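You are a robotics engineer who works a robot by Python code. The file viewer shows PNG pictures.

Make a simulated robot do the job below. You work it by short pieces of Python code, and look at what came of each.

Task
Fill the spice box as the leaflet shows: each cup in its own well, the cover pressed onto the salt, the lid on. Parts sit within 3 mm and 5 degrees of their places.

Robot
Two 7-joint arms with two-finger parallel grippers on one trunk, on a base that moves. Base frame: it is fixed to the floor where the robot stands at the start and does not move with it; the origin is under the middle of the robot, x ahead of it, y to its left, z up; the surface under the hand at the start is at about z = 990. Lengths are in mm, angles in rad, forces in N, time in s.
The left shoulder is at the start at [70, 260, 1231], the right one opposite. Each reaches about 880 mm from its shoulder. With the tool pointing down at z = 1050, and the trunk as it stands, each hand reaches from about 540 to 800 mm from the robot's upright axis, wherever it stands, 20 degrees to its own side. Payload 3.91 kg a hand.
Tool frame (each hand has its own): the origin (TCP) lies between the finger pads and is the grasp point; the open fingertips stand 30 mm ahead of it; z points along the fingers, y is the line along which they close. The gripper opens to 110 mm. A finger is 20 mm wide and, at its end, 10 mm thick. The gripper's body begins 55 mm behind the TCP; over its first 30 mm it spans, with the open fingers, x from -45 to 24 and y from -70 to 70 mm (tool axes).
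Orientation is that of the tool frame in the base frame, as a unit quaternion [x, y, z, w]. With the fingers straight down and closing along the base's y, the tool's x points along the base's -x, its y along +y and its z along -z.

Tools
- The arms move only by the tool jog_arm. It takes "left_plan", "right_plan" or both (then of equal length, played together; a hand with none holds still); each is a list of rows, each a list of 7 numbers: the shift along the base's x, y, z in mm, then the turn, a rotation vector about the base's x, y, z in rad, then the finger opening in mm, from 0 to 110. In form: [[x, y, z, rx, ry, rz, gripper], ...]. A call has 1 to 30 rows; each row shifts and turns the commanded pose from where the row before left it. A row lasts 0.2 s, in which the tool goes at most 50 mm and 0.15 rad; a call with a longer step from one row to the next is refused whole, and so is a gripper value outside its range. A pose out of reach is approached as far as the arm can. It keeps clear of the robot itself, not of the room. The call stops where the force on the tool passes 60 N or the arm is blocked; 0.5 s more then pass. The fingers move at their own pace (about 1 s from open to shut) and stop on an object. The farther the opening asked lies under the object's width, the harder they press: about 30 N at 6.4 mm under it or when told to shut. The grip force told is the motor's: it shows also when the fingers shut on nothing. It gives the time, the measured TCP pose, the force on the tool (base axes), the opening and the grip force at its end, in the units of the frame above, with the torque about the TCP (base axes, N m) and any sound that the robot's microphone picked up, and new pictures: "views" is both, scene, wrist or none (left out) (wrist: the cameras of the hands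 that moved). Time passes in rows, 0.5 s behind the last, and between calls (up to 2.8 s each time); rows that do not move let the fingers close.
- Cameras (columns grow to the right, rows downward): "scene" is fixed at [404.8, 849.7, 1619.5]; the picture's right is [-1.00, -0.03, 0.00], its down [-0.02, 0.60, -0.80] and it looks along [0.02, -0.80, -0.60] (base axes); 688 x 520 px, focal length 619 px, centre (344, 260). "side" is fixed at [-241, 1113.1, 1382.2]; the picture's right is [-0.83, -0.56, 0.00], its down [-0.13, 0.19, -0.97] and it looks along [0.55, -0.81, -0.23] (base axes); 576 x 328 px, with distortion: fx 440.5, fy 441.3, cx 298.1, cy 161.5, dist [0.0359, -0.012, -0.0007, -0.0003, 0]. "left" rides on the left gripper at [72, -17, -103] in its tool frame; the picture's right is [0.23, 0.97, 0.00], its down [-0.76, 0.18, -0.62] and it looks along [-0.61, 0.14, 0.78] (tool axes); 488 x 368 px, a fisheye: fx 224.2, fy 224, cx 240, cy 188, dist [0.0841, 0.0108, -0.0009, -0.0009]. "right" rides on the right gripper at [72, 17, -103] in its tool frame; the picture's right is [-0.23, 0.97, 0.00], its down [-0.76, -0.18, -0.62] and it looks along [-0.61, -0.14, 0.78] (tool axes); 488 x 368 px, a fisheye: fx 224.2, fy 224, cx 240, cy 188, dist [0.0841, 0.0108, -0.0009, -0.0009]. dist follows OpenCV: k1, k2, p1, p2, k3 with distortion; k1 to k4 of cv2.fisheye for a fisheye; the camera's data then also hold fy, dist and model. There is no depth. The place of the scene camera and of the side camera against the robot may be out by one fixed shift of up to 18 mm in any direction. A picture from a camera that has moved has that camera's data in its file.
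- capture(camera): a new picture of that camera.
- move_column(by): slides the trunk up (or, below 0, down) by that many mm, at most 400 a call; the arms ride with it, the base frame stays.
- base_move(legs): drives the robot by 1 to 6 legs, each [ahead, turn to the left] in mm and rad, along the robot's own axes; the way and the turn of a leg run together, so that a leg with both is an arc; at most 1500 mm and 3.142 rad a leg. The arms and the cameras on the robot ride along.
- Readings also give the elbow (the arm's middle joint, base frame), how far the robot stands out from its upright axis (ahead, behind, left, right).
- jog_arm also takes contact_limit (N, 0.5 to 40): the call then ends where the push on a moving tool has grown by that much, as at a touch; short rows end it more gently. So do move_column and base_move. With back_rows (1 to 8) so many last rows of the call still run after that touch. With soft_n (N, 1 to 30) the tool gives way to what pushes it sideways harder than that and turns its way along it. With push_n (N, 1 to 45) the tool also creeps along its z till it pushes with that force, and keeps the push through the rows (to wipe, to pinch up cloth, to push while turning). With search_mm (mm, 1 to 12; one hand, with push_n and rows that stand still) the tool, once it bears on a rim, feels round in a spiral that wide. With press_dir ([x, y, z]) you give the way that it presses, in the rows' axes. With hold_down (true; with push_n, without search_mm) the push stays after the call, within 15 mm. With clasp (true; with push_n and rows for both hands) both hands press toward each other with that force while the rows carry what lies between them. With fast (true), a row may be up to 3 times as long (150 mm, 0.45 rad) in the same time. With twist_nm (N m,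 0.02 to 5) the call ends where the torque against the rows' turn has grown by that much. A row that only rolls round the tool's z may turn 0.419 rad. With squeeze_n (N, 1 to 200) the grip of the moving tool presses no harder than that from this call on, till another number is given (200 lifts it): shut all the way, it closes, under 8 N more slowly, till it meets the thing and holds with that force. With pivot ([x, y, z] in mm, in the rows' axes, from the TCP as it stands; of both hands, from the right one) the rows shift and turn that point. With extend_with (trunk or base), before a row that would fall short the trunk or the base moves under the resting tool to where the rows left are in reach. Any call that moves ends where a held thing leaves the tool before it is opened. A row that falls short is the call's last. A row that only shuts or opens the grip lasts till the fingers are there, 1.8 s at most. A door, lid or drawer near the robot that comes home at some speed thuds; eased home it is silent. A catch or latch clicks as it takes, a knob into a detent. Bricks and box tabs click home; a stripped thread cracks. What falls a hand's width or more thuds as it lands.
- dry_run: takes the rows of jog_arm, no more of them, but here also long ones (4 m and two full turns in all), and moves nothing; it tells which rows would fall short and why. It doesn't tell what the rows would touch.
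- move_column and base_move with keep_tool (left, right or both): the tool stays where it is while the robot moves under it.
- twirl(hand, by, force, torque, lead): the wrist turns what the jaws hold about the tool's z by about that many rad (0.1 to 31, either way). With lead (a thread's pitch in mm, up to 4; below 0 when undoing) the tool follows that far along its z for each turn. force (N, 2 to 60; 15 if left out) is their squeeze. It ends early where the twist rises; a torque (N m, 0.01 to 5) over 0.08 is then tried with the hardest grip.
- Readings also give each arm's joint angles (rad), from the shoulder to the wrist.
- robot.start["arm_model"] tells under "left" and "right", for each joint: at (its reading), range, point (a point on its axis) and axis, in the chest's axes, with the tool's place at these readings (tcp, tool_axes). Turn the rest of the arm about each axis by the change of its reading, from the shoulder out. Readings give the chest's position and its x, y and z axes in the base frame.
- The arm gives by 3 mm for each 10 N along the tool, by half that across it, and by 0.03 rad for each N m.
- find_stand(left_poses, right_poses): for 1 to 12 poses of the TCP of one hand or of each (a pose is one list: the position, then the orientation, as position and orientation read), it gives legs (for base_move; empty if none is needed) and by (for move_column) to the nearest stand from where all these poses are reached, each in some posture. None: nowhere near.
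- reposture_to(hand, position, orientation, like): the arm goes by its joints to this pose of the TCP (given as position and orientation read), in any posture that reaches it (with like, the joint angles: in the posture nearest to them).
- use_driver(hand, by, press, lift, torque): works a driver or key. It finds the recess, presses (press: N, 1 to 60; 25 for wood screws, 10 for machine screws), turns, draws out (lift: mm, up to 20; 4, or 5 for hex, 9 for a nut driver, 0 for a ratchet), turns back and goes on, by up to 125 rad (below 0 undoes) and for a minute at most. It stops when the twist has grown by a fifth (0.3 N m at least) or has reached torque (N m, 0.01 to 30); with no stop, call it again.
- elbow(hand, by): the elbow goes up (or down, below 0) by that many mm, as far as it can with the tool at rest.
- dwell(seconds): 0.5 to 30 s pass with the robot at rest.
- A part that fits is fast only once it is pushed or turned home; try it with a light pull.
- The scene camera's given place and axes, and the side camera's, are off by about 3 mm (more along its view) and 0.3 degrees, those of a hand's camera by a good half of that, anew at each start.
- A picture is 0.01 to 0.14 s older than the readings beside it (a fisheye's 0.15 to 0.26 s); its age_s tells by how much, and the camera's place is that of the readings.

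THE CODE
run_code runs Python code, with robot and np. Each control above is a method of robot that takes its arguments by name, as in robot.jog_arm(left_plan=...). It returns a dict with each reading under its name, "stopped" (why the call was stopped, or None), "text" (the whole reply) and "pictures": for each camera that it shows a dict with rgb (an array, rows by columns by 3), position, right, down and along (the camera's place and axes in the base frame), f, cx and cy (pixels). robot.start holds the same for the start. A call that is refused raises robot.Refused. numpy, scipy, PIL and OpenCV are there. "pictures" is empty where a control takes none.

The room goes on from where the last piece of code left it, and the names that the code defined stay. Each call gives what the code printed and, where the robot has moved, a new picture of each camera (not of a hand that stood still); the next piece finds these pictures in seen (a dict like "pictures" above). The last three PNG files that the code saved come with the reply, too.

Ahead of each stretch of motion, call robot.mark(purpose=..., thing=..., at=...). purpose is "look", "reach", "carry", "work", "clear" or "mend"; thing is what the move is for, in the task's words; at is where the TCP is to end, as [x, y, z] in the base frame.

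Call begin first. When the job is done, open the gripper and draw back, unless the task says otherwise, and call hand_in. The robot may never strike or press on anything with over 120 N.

Request:
begin()

```text
The code runs in /workdir/runs/start0.
clock: 0.0
left_position: [523.3, 356.5, 1292.3]
left_orientation: [0.0, 1.0, 0.0, 0.0]
left_force: [-0.1, -0.1, -0.1]
left_wrist_torque: [0.02, 0.03, -0.03]
left_gripper_width: 109.7
left_grip_force: 0.0
left_joint angles: [2.595, 0.421, -2.498, 1.395, -1.459, 0.934, 2.149]
left_elbow: [277.1, 397.4, 1519.6]
right_position: [376.3, -89.5, 1239.4]
right_orientation: [0.0, 1.0, 0.0, 0.0]
right_force: [-0.6, 0.4, -1.0]
right_wrist_torque: [0.01, 0.01, 0.0]
right_gripper_width: 109.9
right_grip_force: 0.1
right_joint angles: [2.311, 0.281, -1.506, 2.035, -1.459, 0.754, -2.89]
right_elbow: [343.0, -335.6, 1481.5]
trunk travel left (down, up): [-741.0, 199.0]
robot x, y, heading: [-1.6, 1.7, -0.004]
stands out: [576.0, 284.0, 480.0, 396.0]
chest position: [-0.0, 0.8, 1231.1]
chest axes: [[1.0, 0.0, -0.0002], [0.0, 1.0, -0.0001], [0.0002, 0.0001, 1.0]]
at 0 s; pictures: scene, right, left, side
```

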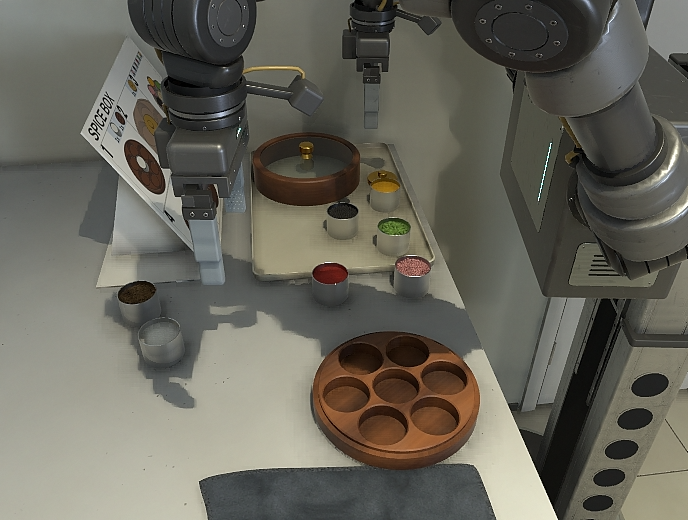

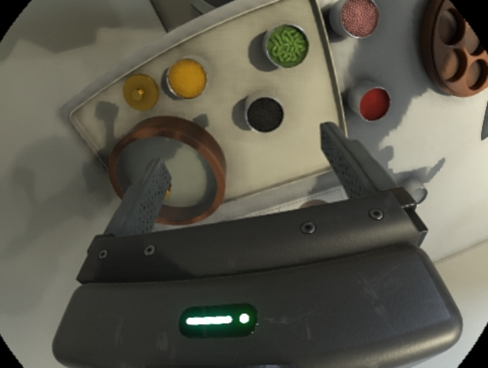

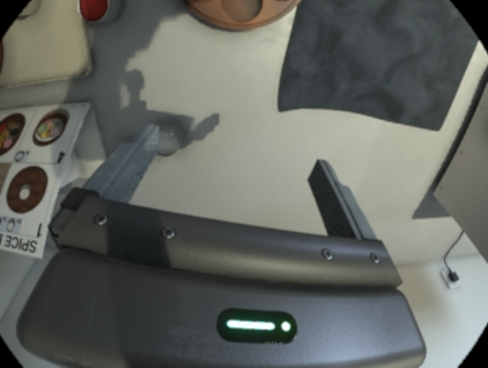

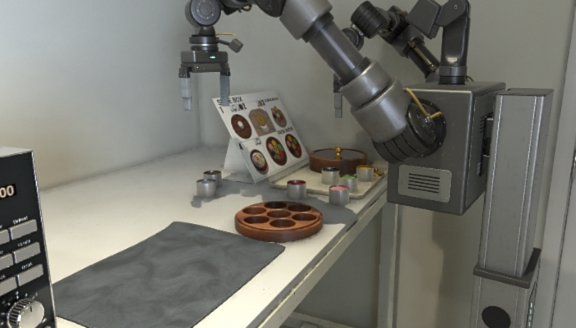

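```python
from PIL import Image
import cv2, json
S=robot.start
print(S.keys())
for k,p in S['pictures'].items():
    print(k,{a:b for a,b in p.items() if a!='rgb'})
def save(rgb,name,box=None,s=3):
    im=Image.fromarray(np.asarray(rgb).astype(np.uint8))
    if box: im=im.crop(box)
    im=im.resize((int(im.width*s),int(im.height*s)),Image.BICUBIC); im.save(name)
P=S['pictures']
save(P['side']['rgb'],'a.png',(190,80,400,250),6)
save(P['scene']['rgb'],'b.png',(60,20,500,480),3)
save(P['left']['rgb'],'c.png',(0,60,160,280),5)
print(S['arm_model'])
```

```text
dict_keys(['stopped', 'text', 'clock', 'left_position', 'left_orientation', 'left_force', 'left_wrist_torque', 'left_gripper_width', 'left_grip_force', 'left_joint angles', 'left_elbow', 'right_position', 'right_orientation', 'right_force', 'right_wrist_torque', 'right_gripper_width', 'right_grip_force', 'right_joint angles', 'right_elbow', 'trunk travel left (down, up)', 'robot x, y, heading', 'stands out', 'chest position', 'chest axes', 'pictures', 'arm_model'])
scene {'position': array([ 404.8,  849.7, 1619.5]), 'right': array([-0.9997, -0.0251,  0.    ]), 'down': array([-0.0151,  0.6   , -0.7999]), 'along': array([ 0.0201, -0.7996, -0.6002]), 'f': 619.2, 'cx': 344.0, 'cy': 260.0, 'age_s': 0.05}
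right {'position': array([ 302.7,  -70.5, 1342.1]), 'right': array([0.2296, 0.9733, 0.0024]), 'down': array([ 0.761 , -0.181 ,  0.6231]), 'along': array([ 0.6068, -0.1413, -0.7822]), 'f': 224.2, 'cx': 240.0, 'cy': 188.0, 'fy': 224.0, 'dist': array([ 0.0841,  0.0108, -0.0009, -0.0009]), 'model': 'fisheye', 'age_s': 0.168}
left {'position': array([ 450.6,  338.6, 1396.3]), 'right': array([-2.279e-01,  9.736e-01, -3.000e-04]), 'down': array([0.7614, 0.1784, 0.6232]), 'along': array([ 0.6069,  0.1418, -0.7821]), 'f': 224.2, 'cx': 240.0, 'cy': 188.0, 'fy': 224.0, 'dist': array([ 0.0841,  0.0108, -0.0009, -0.0009]), 'model': 'fisheye', 'age_s': 0.173}
side {'position': array([-241. , 1113.1, 1382.2]), 'right': array([-0.8274, -0.5616,  0.    ]), 'down': array([-0.1268,  0.1868, -0.9742]), 'along': array([ 0.5471, -0.806 , -0.2257]), 'f': 440.5, 'cx': 298.1, 'cy': 161.5, 'fy': 441.3, 'dist': array([ 0.0359, -0.012 , -0.0007, -0.0003,  0.    ]), 'model': 'radial', 'age_s': 0.024}
{'left': {'at': [2.59583, 0.42028, -2.49669, 1.39504, -1.45997, 0.93427, 2.14937], 'range': [[-1.15192, 2.96706], [-0.40143, 2.56563], [-2.56563, 2.56563], [0.03491, 2.51327], [-1.46608, 1.46608], [-2.00713, 2.00713], [-3.00197, 3.00197]], 'point': [[69.8, 187.7, 0.1], [69.8, 260.0, 0.1], [123.6, 306.4, 88.7], [274.2, 397.4, 289.0], [488.7, 304.0, 298.8], [522.8, 356.2, 252.7], [522.8, 356.2, 197.7]], 'axis': [[0.0, -1.0, -0.0001], [-0.8548, 0.0, 0.519], [-0.4738, -0.408, -0.7804], [0.3445, 0.7297, -0.5907], [-0.3249, -0.4976, -0.8042], [-0.8373, 0.5468, -0.0001], [-0.0002, -0.0001, 1.0]], 'slides': [False, False, False, False, False, False, False], 'tcp': [522.8, 356.2, 62.7], 'tool_axes': [[-1.0, 0.0, -0.0002], [0.0, 1.0, 0.0001], [0.0002, 0.0001, -1.0]]}, 'right': {'at': [2.31012, 0.281, -1.50604, 2.0347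, -1.45997, 0.75311, -2.88957], 'range': [[-1.15192, 2.96706], [-0.40143, 2.56563], [-2.56563, 2.56563], [0.03491, 2.51327], [-1.46608, 1.46608], [-2.00713, 2.00713], [-3.00197, 3.00197]], 'point': [[69.8, -187.9, 0.1], [69.8, -260.3, 0.1], [150.4, -291.7, 73.6], [343.4, -335.5, 252.4], [324.9, -102.1, 254.9], [376.3, -88.9, 198.4], [376.3, -88.8, 143.4]], 'axis': [[0.0, -1.0, -0.0001], [0.674, 0.0001, -0.7388], [0.7098, -0.2773, 0.6475], [-0.6858, -0.0622, 0.7251], [0.7067, 0.1811, 0.6839], [-0.2486, 0.9686, 0.0005], [-0.0002, 0.0005, -1.0]], 'slides': [False, False, False, False, False, False, False], 'tcp': [376.3, -88.8, 8.4], 'tool_axes': [[-1.0, 0.0007, 0.0002], [0.0007, 1.0, 0.0005], [-0.0002, 0.0005, -1.0]]}}
at 0 s; pictures: a.png, b.png, c.png
```

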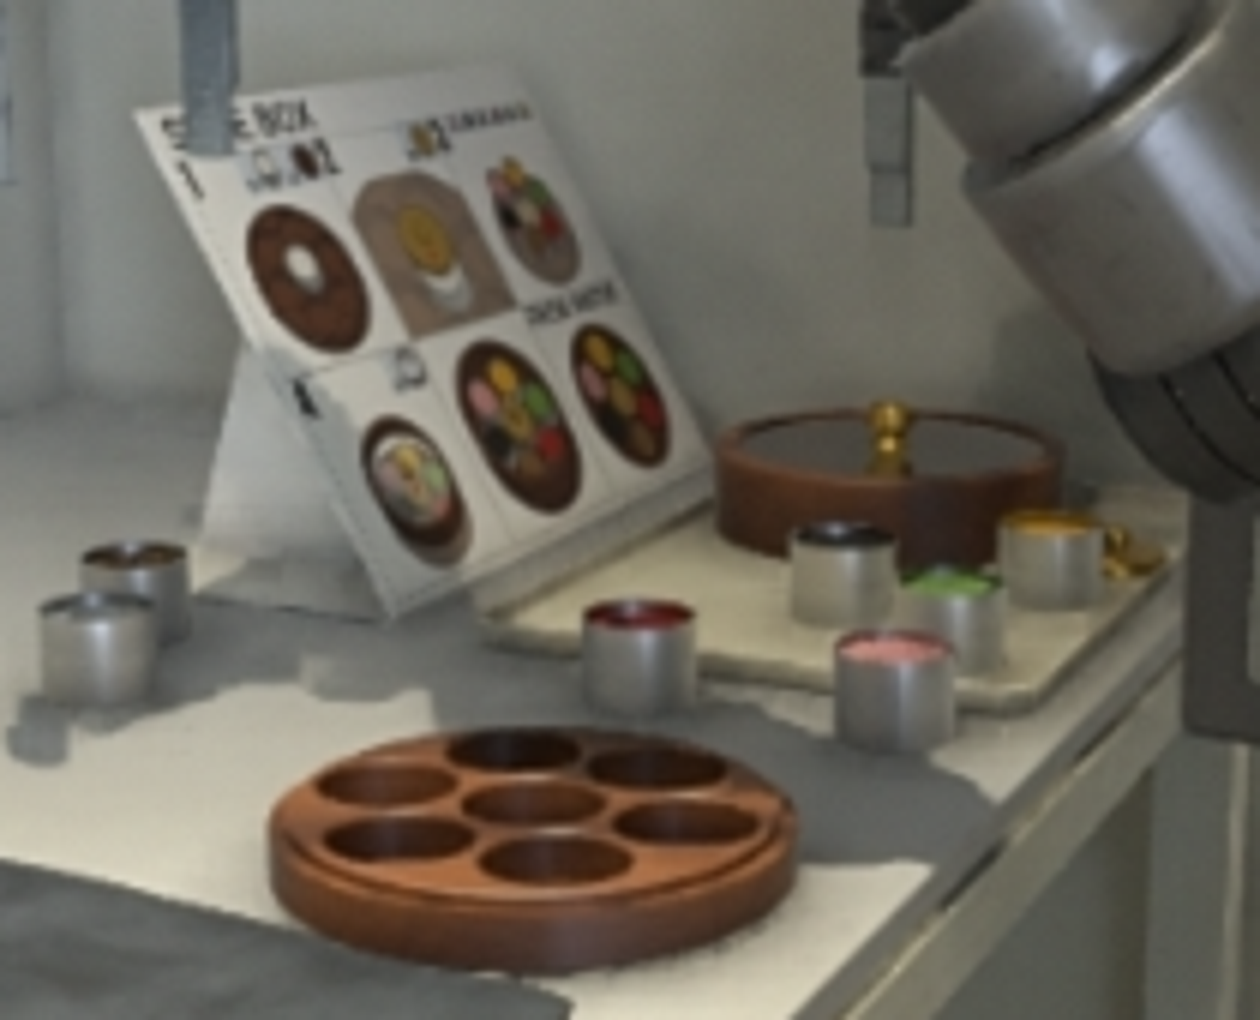

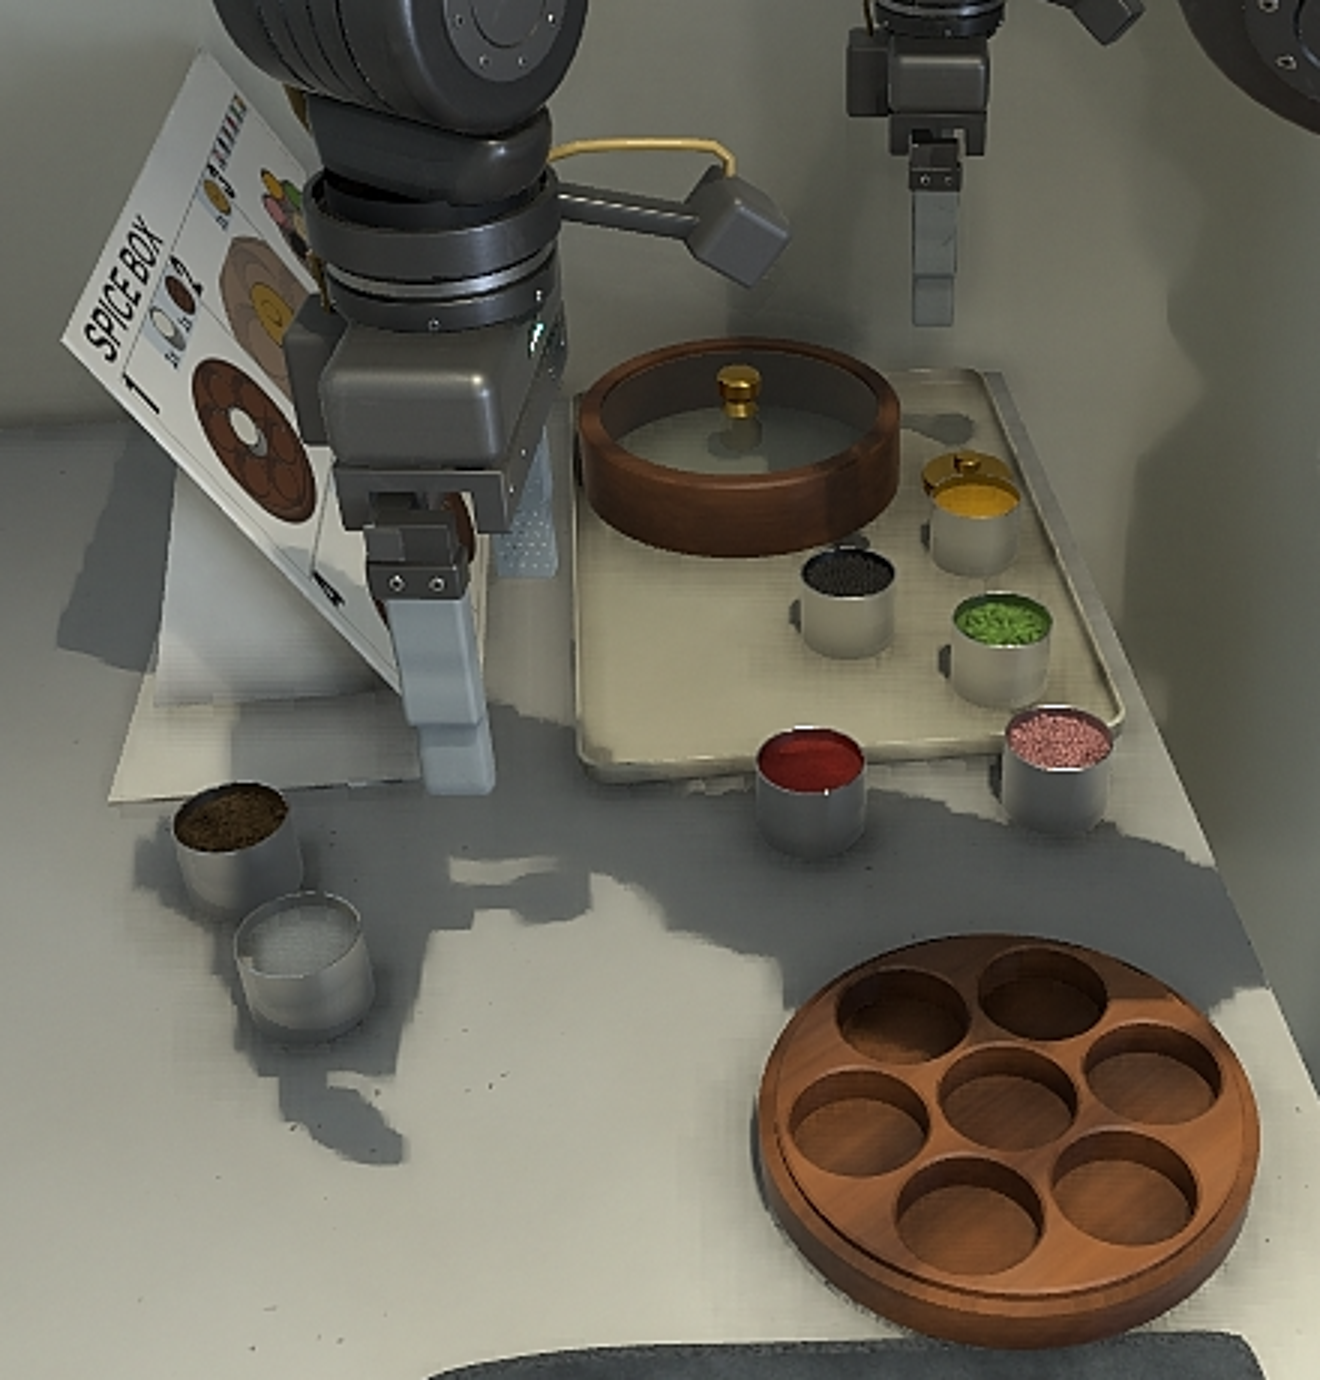

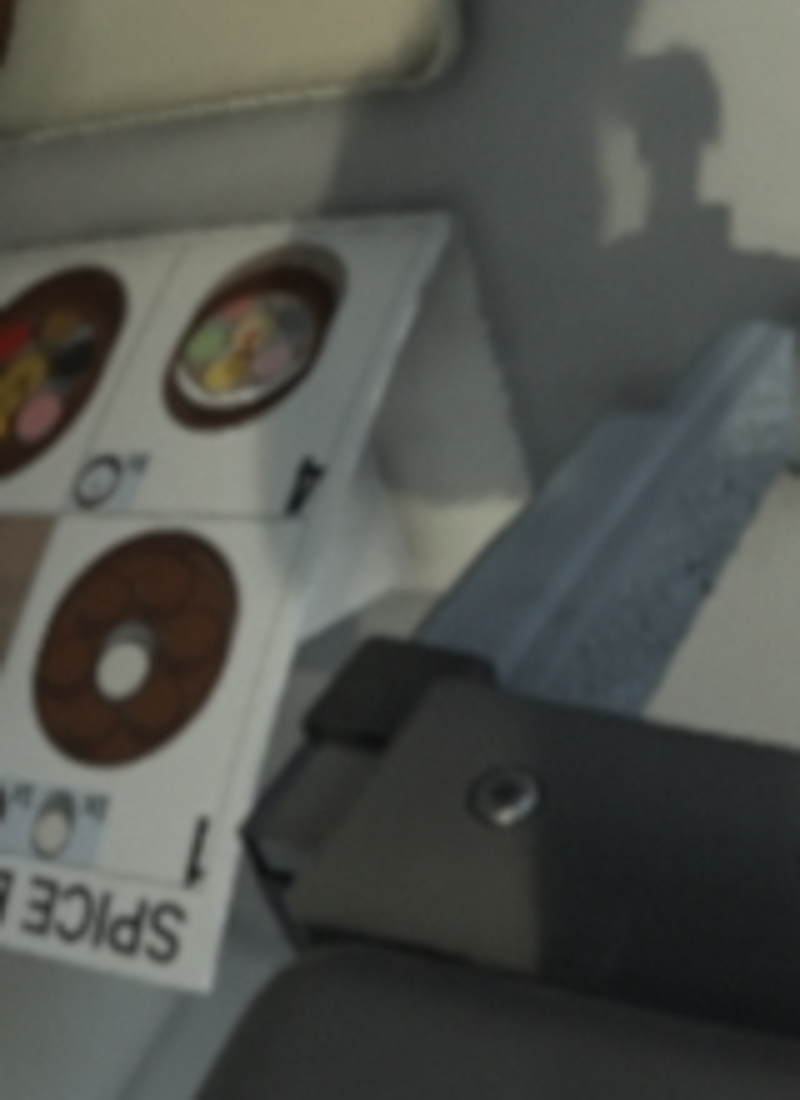

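```python
from scipy.spatial.transform import Rotation as Rot
from scipy.optimize import least_squares
from scipy import ndimage as ndi
np.set_printoptions(precision=3,suppress=True,linewidth=160)
def camR(c): 
    R=np.array([c['right'],c['down'],c['along']],float)
    u,s,vt=np.linalg.svd(R); return u@vt
def proj(c,X):
    X=np.asarray(X,float); sh=X.shape[:-1]; X=X.reshape(-1,3)
    p=(X-c['position'])@camR(c).T
    fx=c['f']; fy=c.get('fy',fx); m=c.get('model')
    if m=='fisheye':
        r=np.hypot(p[:,0],p[:,1])+1e-12; th=np.arctan2(r,p[:,2]); k=c['dist']
        td=th*(1+k[0]*th**2+k[1]*th**4+k[2]*th**6+k[3]*th**8)
        x=p[:,0]/r*td; y=p[:,1]/r*td
    else:
        x=p[:,0]/p[:,2]; y=p[:,1]/p[:,2]
        if m=='radial':
            k1,k2,p1,p2,k3=c['dist']; r2=x*x+y*y; d=1+k1*r2+k2*r2**2+k3*r2**3
            x,y=x*d+2*p1*x*y+p2*(r2+2*x*x), y*d+p1*(r2+2*y*y)+2*p2*x*y
    return np.stack([fx*x+c['cx'],fy*y+c['cy']],-1).reshape(sh+(2,))
def ray(c,uv):
    uv=np.asarray(uv,float).reshape(-1,2); fx=c['f']; fy=c.get('fy',fx); m=c.get('model')
    x=(uv[:,0]-c['cx'])/fx; y=(uv[:,1]-c['cy'])/fy
    if m=='fisheye':
        td=np.hypot(x,y)+1e-12; th=td.copy(); k=c['dist']
        for i in range(20):
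            f=th*(1+k[0]*th**2+k[1]*th**4+k[2]*th**6+k[3]*th**8)-td
            th-=f/(1+3*k[0]*th**2+5*k[1]*th**4+7*k[2]*th**6+9*k[3]*th**8)
        d=np.stack([np.sin(th)*x/td,np.sin(th)*y/td,np.cos(th)],-1)
    else:
        if m=='radial':
            K=np.array([[fx,0,c['cx']],[0,fy,c['cy']],[0,0,1.]])
            q=cv2.undistortPoints(uv.reshape(-1,1,2),K,np.array(c['dist'],float)).reshape(-1,2); x,y=q.T
        d=np.stack([x,y,np.ones_like(x)],-1); d/=np.linalg.norm(d,axis=1,keepdims=True)
    return d@camR(c)
def onz(c,uv,z):
    d=ray(c,uv); t=(z-c['position'][2])/d[:,2]; return np.squeeze(c['position']+d*t[:,None])
def tri(obs):
    A=np.zeros((3,3)); b=np.zeros(3)
    for c,uv in obs:
        d=ray(c,uv)[0]; M=np.eye(3)-np.outer(d,d); A+=M; b+=M@c['position']
    X=np.linalg.solve(A,b); return X,[np.round(proj(c,X)-uv,1) for c,uv in obs]
def avg(cam,n=8):
    L=[robot.capture(camera=cam)['pictures'][cam] for i in range(n)]
    c=dict(L[-1]); c['rgb']=np.mean([l['rgb'].astype(float) for l in L],0); return c
A0={k:avg(k,8) for k in ['scene','side','left','right']}
print(np.abs(A0['side']['rgb']-P['side']['rgb']).mean())
src=np.float32([[190+135/6,80+108/6],[190+505/6,80+60/6],[190+735/6,80+470/6],[190+392/6,80+615/6]])-0.5
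H=cv2.getPerspectiveTransform(src,np.float32([[0,0],[1200,0],[1200,900],[0,900]]))
w=cv2.warpPerspective(A0['side']['rgb'].astype(np.float32),H,(1200,900),flags=cv2.INTER_LANCZOS4)
save(np.clip(w*1.5,0,255),'a.png',s=1)
save(A0['right']['rgb'],'b.png',(40,0,488,240),3)
save(A0['scene']['rgb'],'c.png',(300,320,490,480),7)
print(robot.capture(camera='side')['text'])
```

```text
0.6778530269026649
taken
at 0 s; pictures: a.png, b.png, c.png
```

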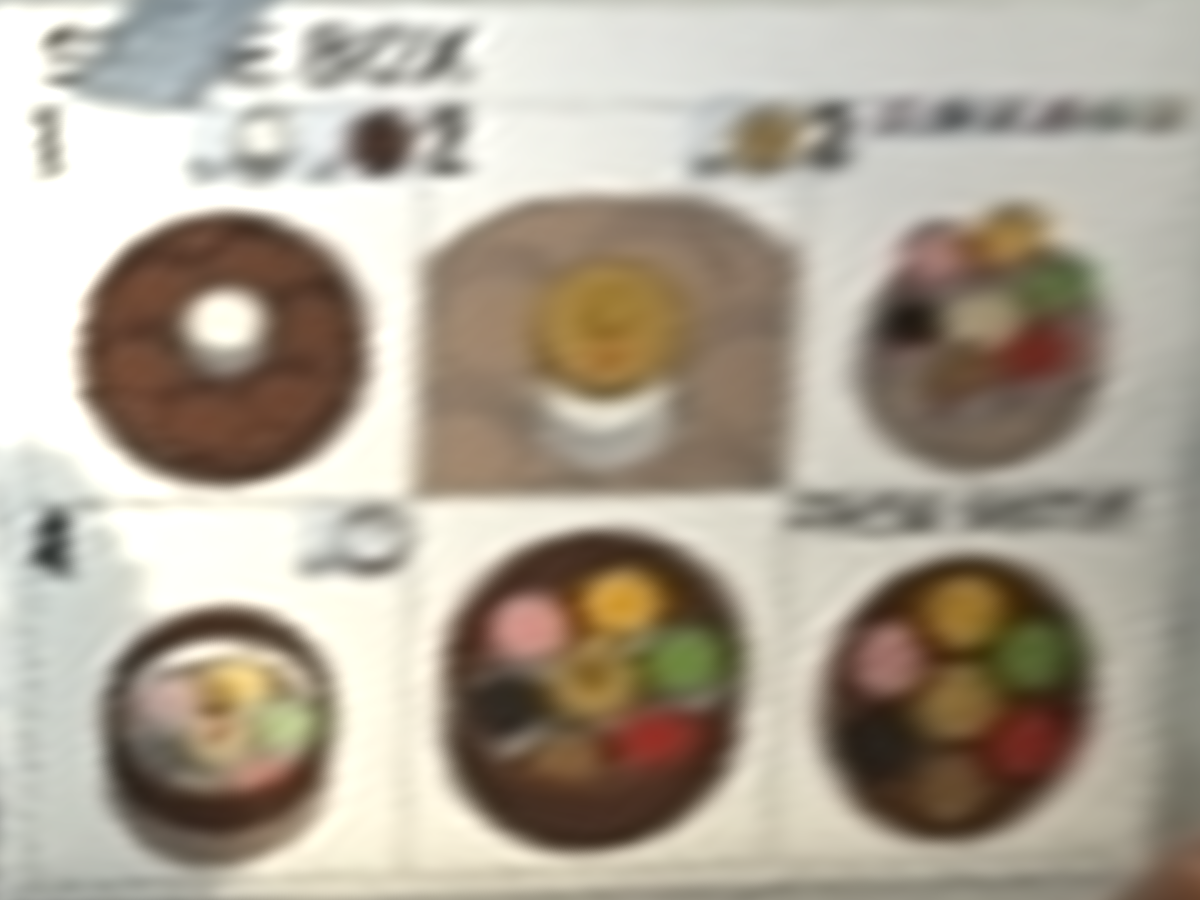

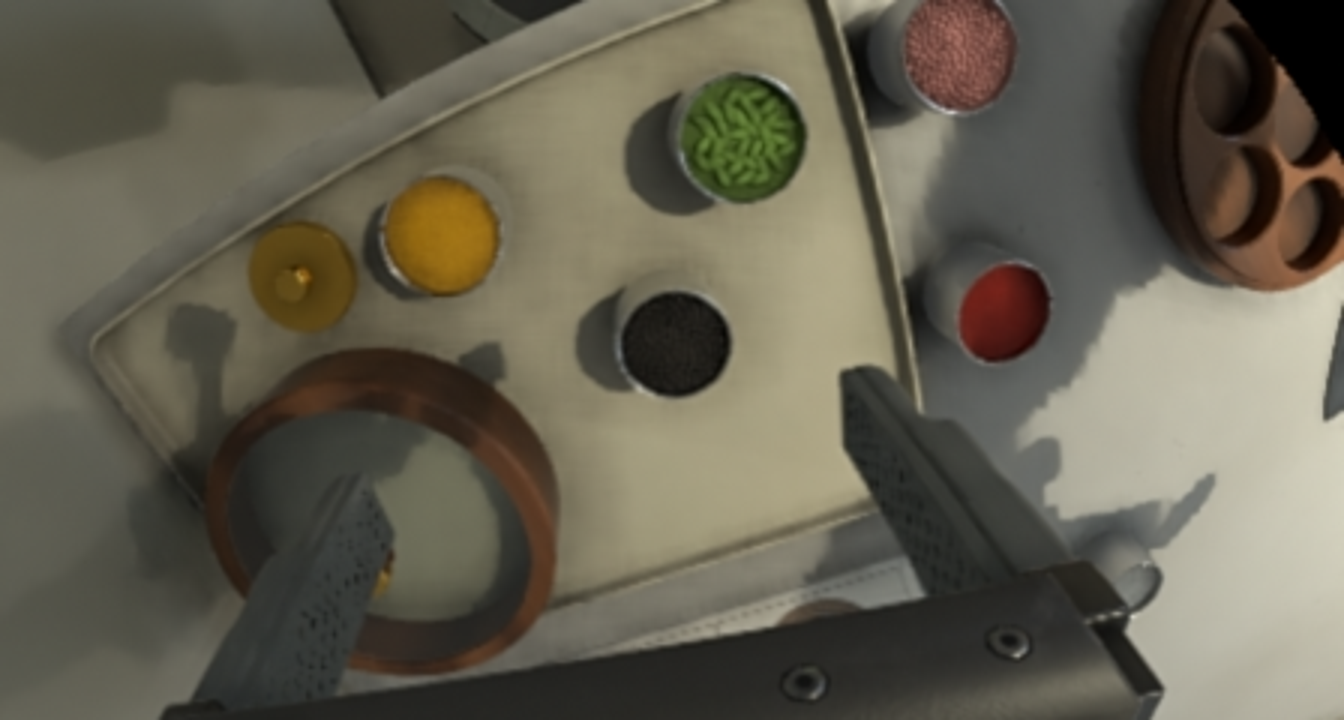

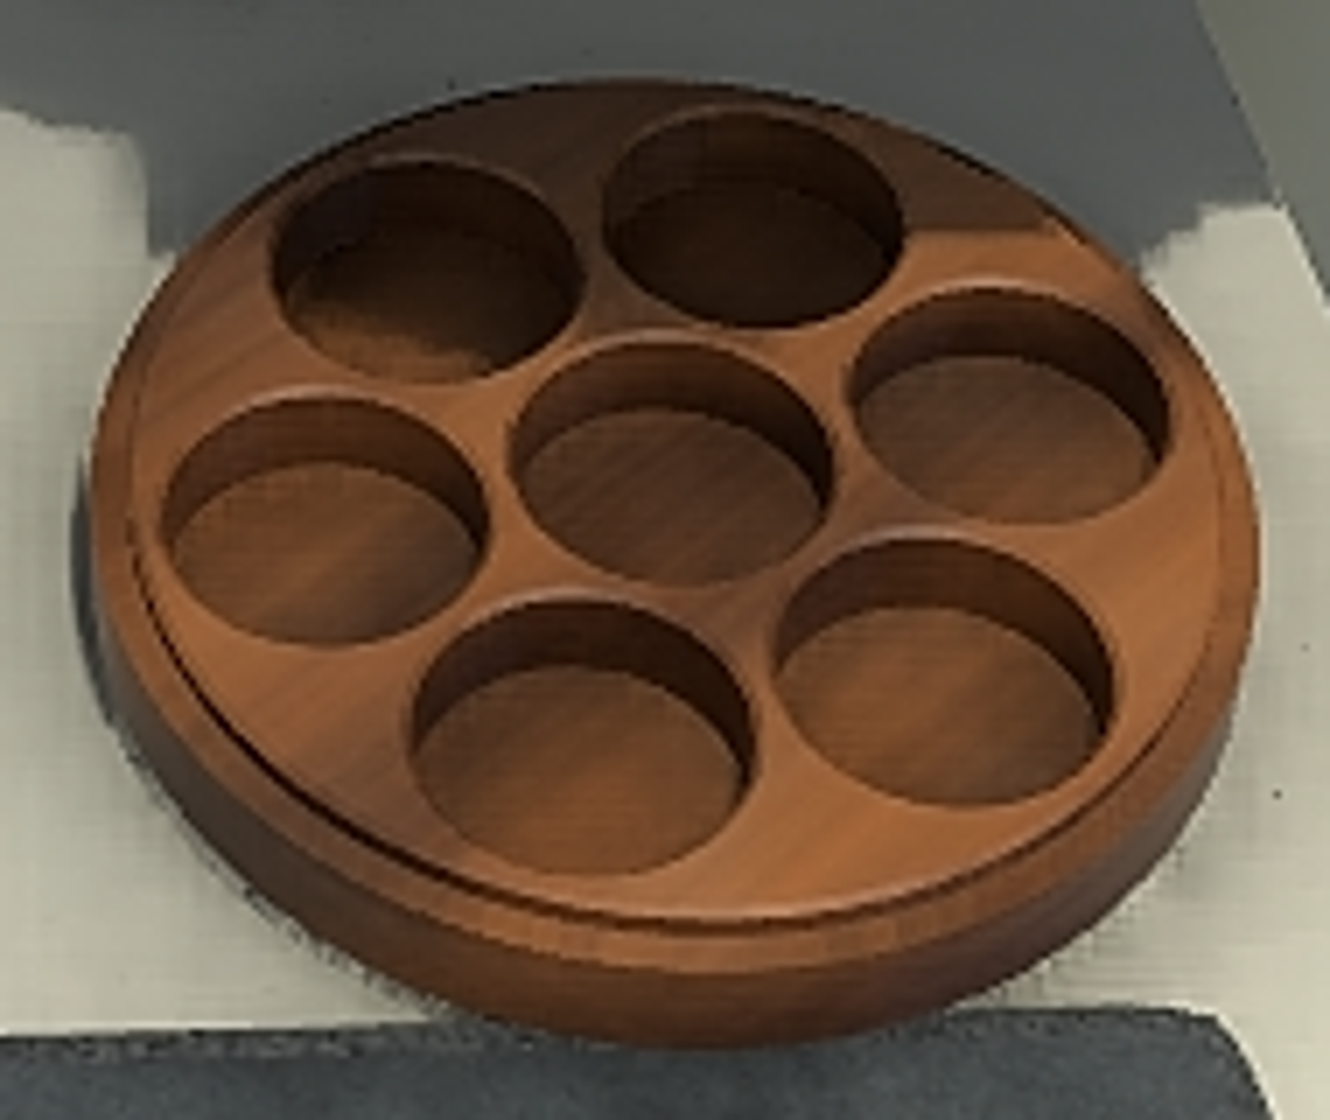

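```python
def z2(u,v,box,s): return np.array([box[0]+u/s-0.5,box[1]+v/s-0.5])
sc=lambda u,v:z2(u,v,(60,20),3); sd=lambda u,v:z2(u,v,(190,80),6); rr=lambda u,v:z2(u,v,(40,0),3)
O={'yellow':dict(scene=sc(975,495),side=sd(1052,519),right=rr(441,235)),
'green':dict(scene=sc(1002,620),side=sd(951,580),right=rr(741,137)),
'black':dict(scene=sc(848,571),side=sd(843,533),right=rr(675,344)),
'red':dict(scene=sc(811,758),side=sd(640,612),right=rr(1005,312)),
'pink':dict(scene=sc(1058,738),side=sd(895,646),right=rr(960,52)),
'brown':dict(scene=sc(232,817),side=sd(135,553)),
'salt':dict(scene=sc(298,934),side=sd(97,606)),
'coverknob':dict(scene=sc(966,459),right=rr(291,285),side=sd(1118,530)),
'lidknob':dict(scene=sc(739,375),side=sd(888,405)),
'boxc':dict(scene=sc(1008,1098),side=sd(533,802))}
for k,o in O.items():
    print(k,*tri([(A0[c],uv) for c,uv in o.items()]), tri([(A0[c],uv) for c,uv in o.items() if c!='right'])[0])
save(A0['left']['rgb'],'a.png',(60,0,330,180),5)
save(A0['scene']['rgb'],'b.png',(240,120,440,310),6)
```

```text
yellow [ 350.13  -147.308 1047.131] [array([ 2.8, -0.3]), array([1.4, 0.5]), array([3.5, 6.6])] [ 355.003 -146.007 1047.835]
green [ 339.738  -15.427 1043.448] [array([ 2.4, -0.4]), array([1.9, 0.8]), array([3.2, 7.1])] [ 343.838  -10.647 1046.017]
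black [ 426.265  -59.378 1044.916] [array([2.6, 0.4]), array([1.9, 1.1]), array([3. , 7.4])] [ 430.609  -54.62  1048.808]
red [ 440.616  108.847 1038.288] [array([2.9, 0.9]), array([1.9, 1.4]), array([2.1, 6.9])] [ 444.799  112.463 1042.624]
pink [ 315.436   85.188 1038.024] [array([ 1.9, -0.5]), array([2. , 0.9]), array([2.5, 6.3])] [ 318.914   90.353 1041.065]
brown [ 722.647  167.39  1043.48 ] [array([-0.2,  0.3]), array([ 0.1, -0.1])] [ 722.647  167.39  1043.48 ]
salt [ 670.172  245.495 1041.274] [array([-0.2,  0.3]), array([ 0.1, -0.1])] [ 670.172  245.495 1041.274]
coverknob [ 352.311 -234.875 1023.434] [array([ 2.8, -0.1]), array([2.7, 5.1]), array([0.9, 0.3])] [ 357.375 -237.438 1022.607]
lidknob [ 506.308 -238.303 1079.387] [array([-0.2,  0.4]), array([ 0.2, -0.2])] [ 506.308 -238.303 1079.387]
boxc [ 353.313  321.217 1027.484] [array([ 0.1, -0.2]), array([-0.1,  0.1])] [ 353.313  321.217 1027.484]
at 0 s; pictures: a.png, b.png
```

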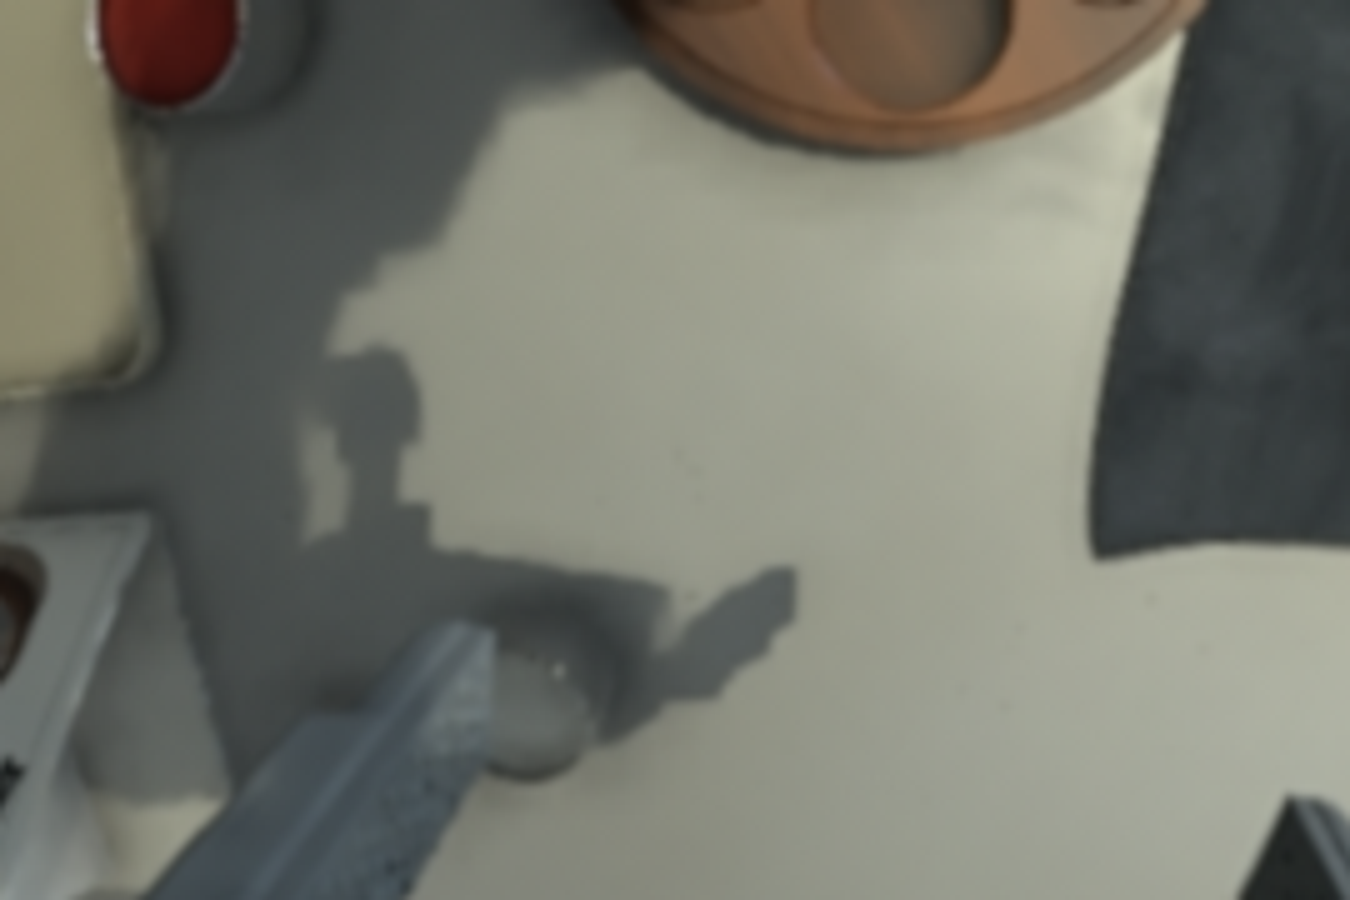

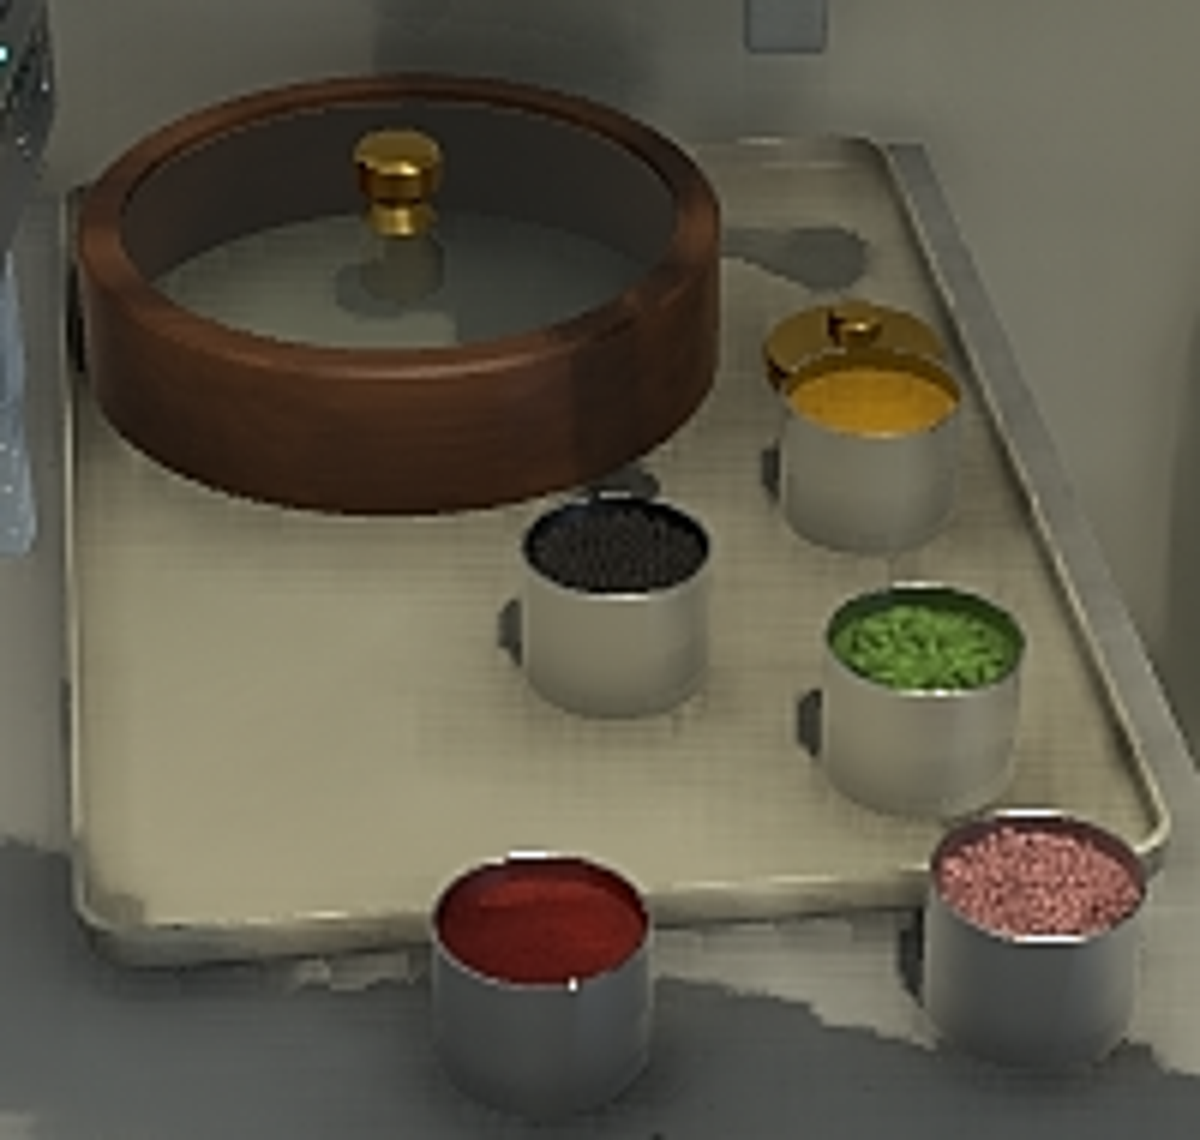

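```python
from PIL import ImageDraw
def pose(r,h): return np.array(r[h+'_position'],float), Rot.from_quat(r[h+'_orientation']).as_matrix()
def fingers(r,h):
    p,R=pose(r,h); w=r[h+'_gripper_width']/2; L=[]
    for s in (1,-1):
        q=np.array([[10,s*w,30],[10,s*(w+10),30],[-10,s*(w+10),30],[-10,s*w,30],[10,s*w,30]])
        L.append(p+q@R.T)
    return L
def view(c,box,s,lines=(),gain=1,pts=(),grid=0):
    im=Image.fromarray(np.clip(np.asarray(c['rgb'],float)*gain,0,255).astype(np.uint8)).crop(box)
    im=im.resize((int(im.width*s),int(im.height*s)),Image.BICUBIC); d=ImageDraw.Draw(im)
    for l in lines:
        uv=(proj(c,l)+0.5-np.array(box[:2]))*s; d.line([tuple(x) for x in uv],fill=(0,255,255),width=1)
    for p in pts:
        u,v=(np.array(p)+0.5-np.array(box[:2]))*s; d.ellipse([u-1.5,v-1.5,u+1.5,v+1.5],fill=(255,0,255))
    return im
def tile(ims,name,cols=2):
    w=max(i.width for i in ims); h=max(i.height for i in ims); rows=(len(ims)+cols-1)//cols
    T=Image.new('RGB',(w*cols,h*rows))
    for k,i in enumerate(ims): T.paste(i,((k%cols)*w,(k//cols)*h))
    T.save(name)
F=fingers(S,'left')+fingers(S,'right')
tile([view(A0['scene'],(185,240,245,300),10,F),view(A0['scene'],(205,170,265,230),10,F),view(A0['scene'],(340,85,400,145),10,F,1.5),view(A0['side'],(175,65,235,125),10,F)],'a.png')
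tile([view(A0['left'],(110,110,185,185),8,F,1.5),view(A0['left'],(290,145,365,220),8,F,1.5),view(A0['right'],(120,145,195,220),8,F,1.5),view(A0['right'],(300,110,375,185),8,F,1.5)],'b.png')
for h in ('left','right'):
    p,R=pose(S,h); c=A0[h]; print(h,S[h+'_orientation'],R.T@(c['position']-p),camR(c)@R)
```

```text
left [0.0, 1.0, 0.0, 0.0] [  72.7  -17.9 -104. ] [[ 0.228  0.974  0.   ]
 [-0.761  0.178 -0.623]
 [-0.607  0.142  0.782]]
right [0.0, 1.0, 0.0, 0.0] [  73.6   19.  -102.7] [[-0.23   0.973 -0.002]
 [-0.761 -0.181 -0.623]
 [-0.607 -0.141  0.782]]
at 0 s; pictures: a.png, b.png
```

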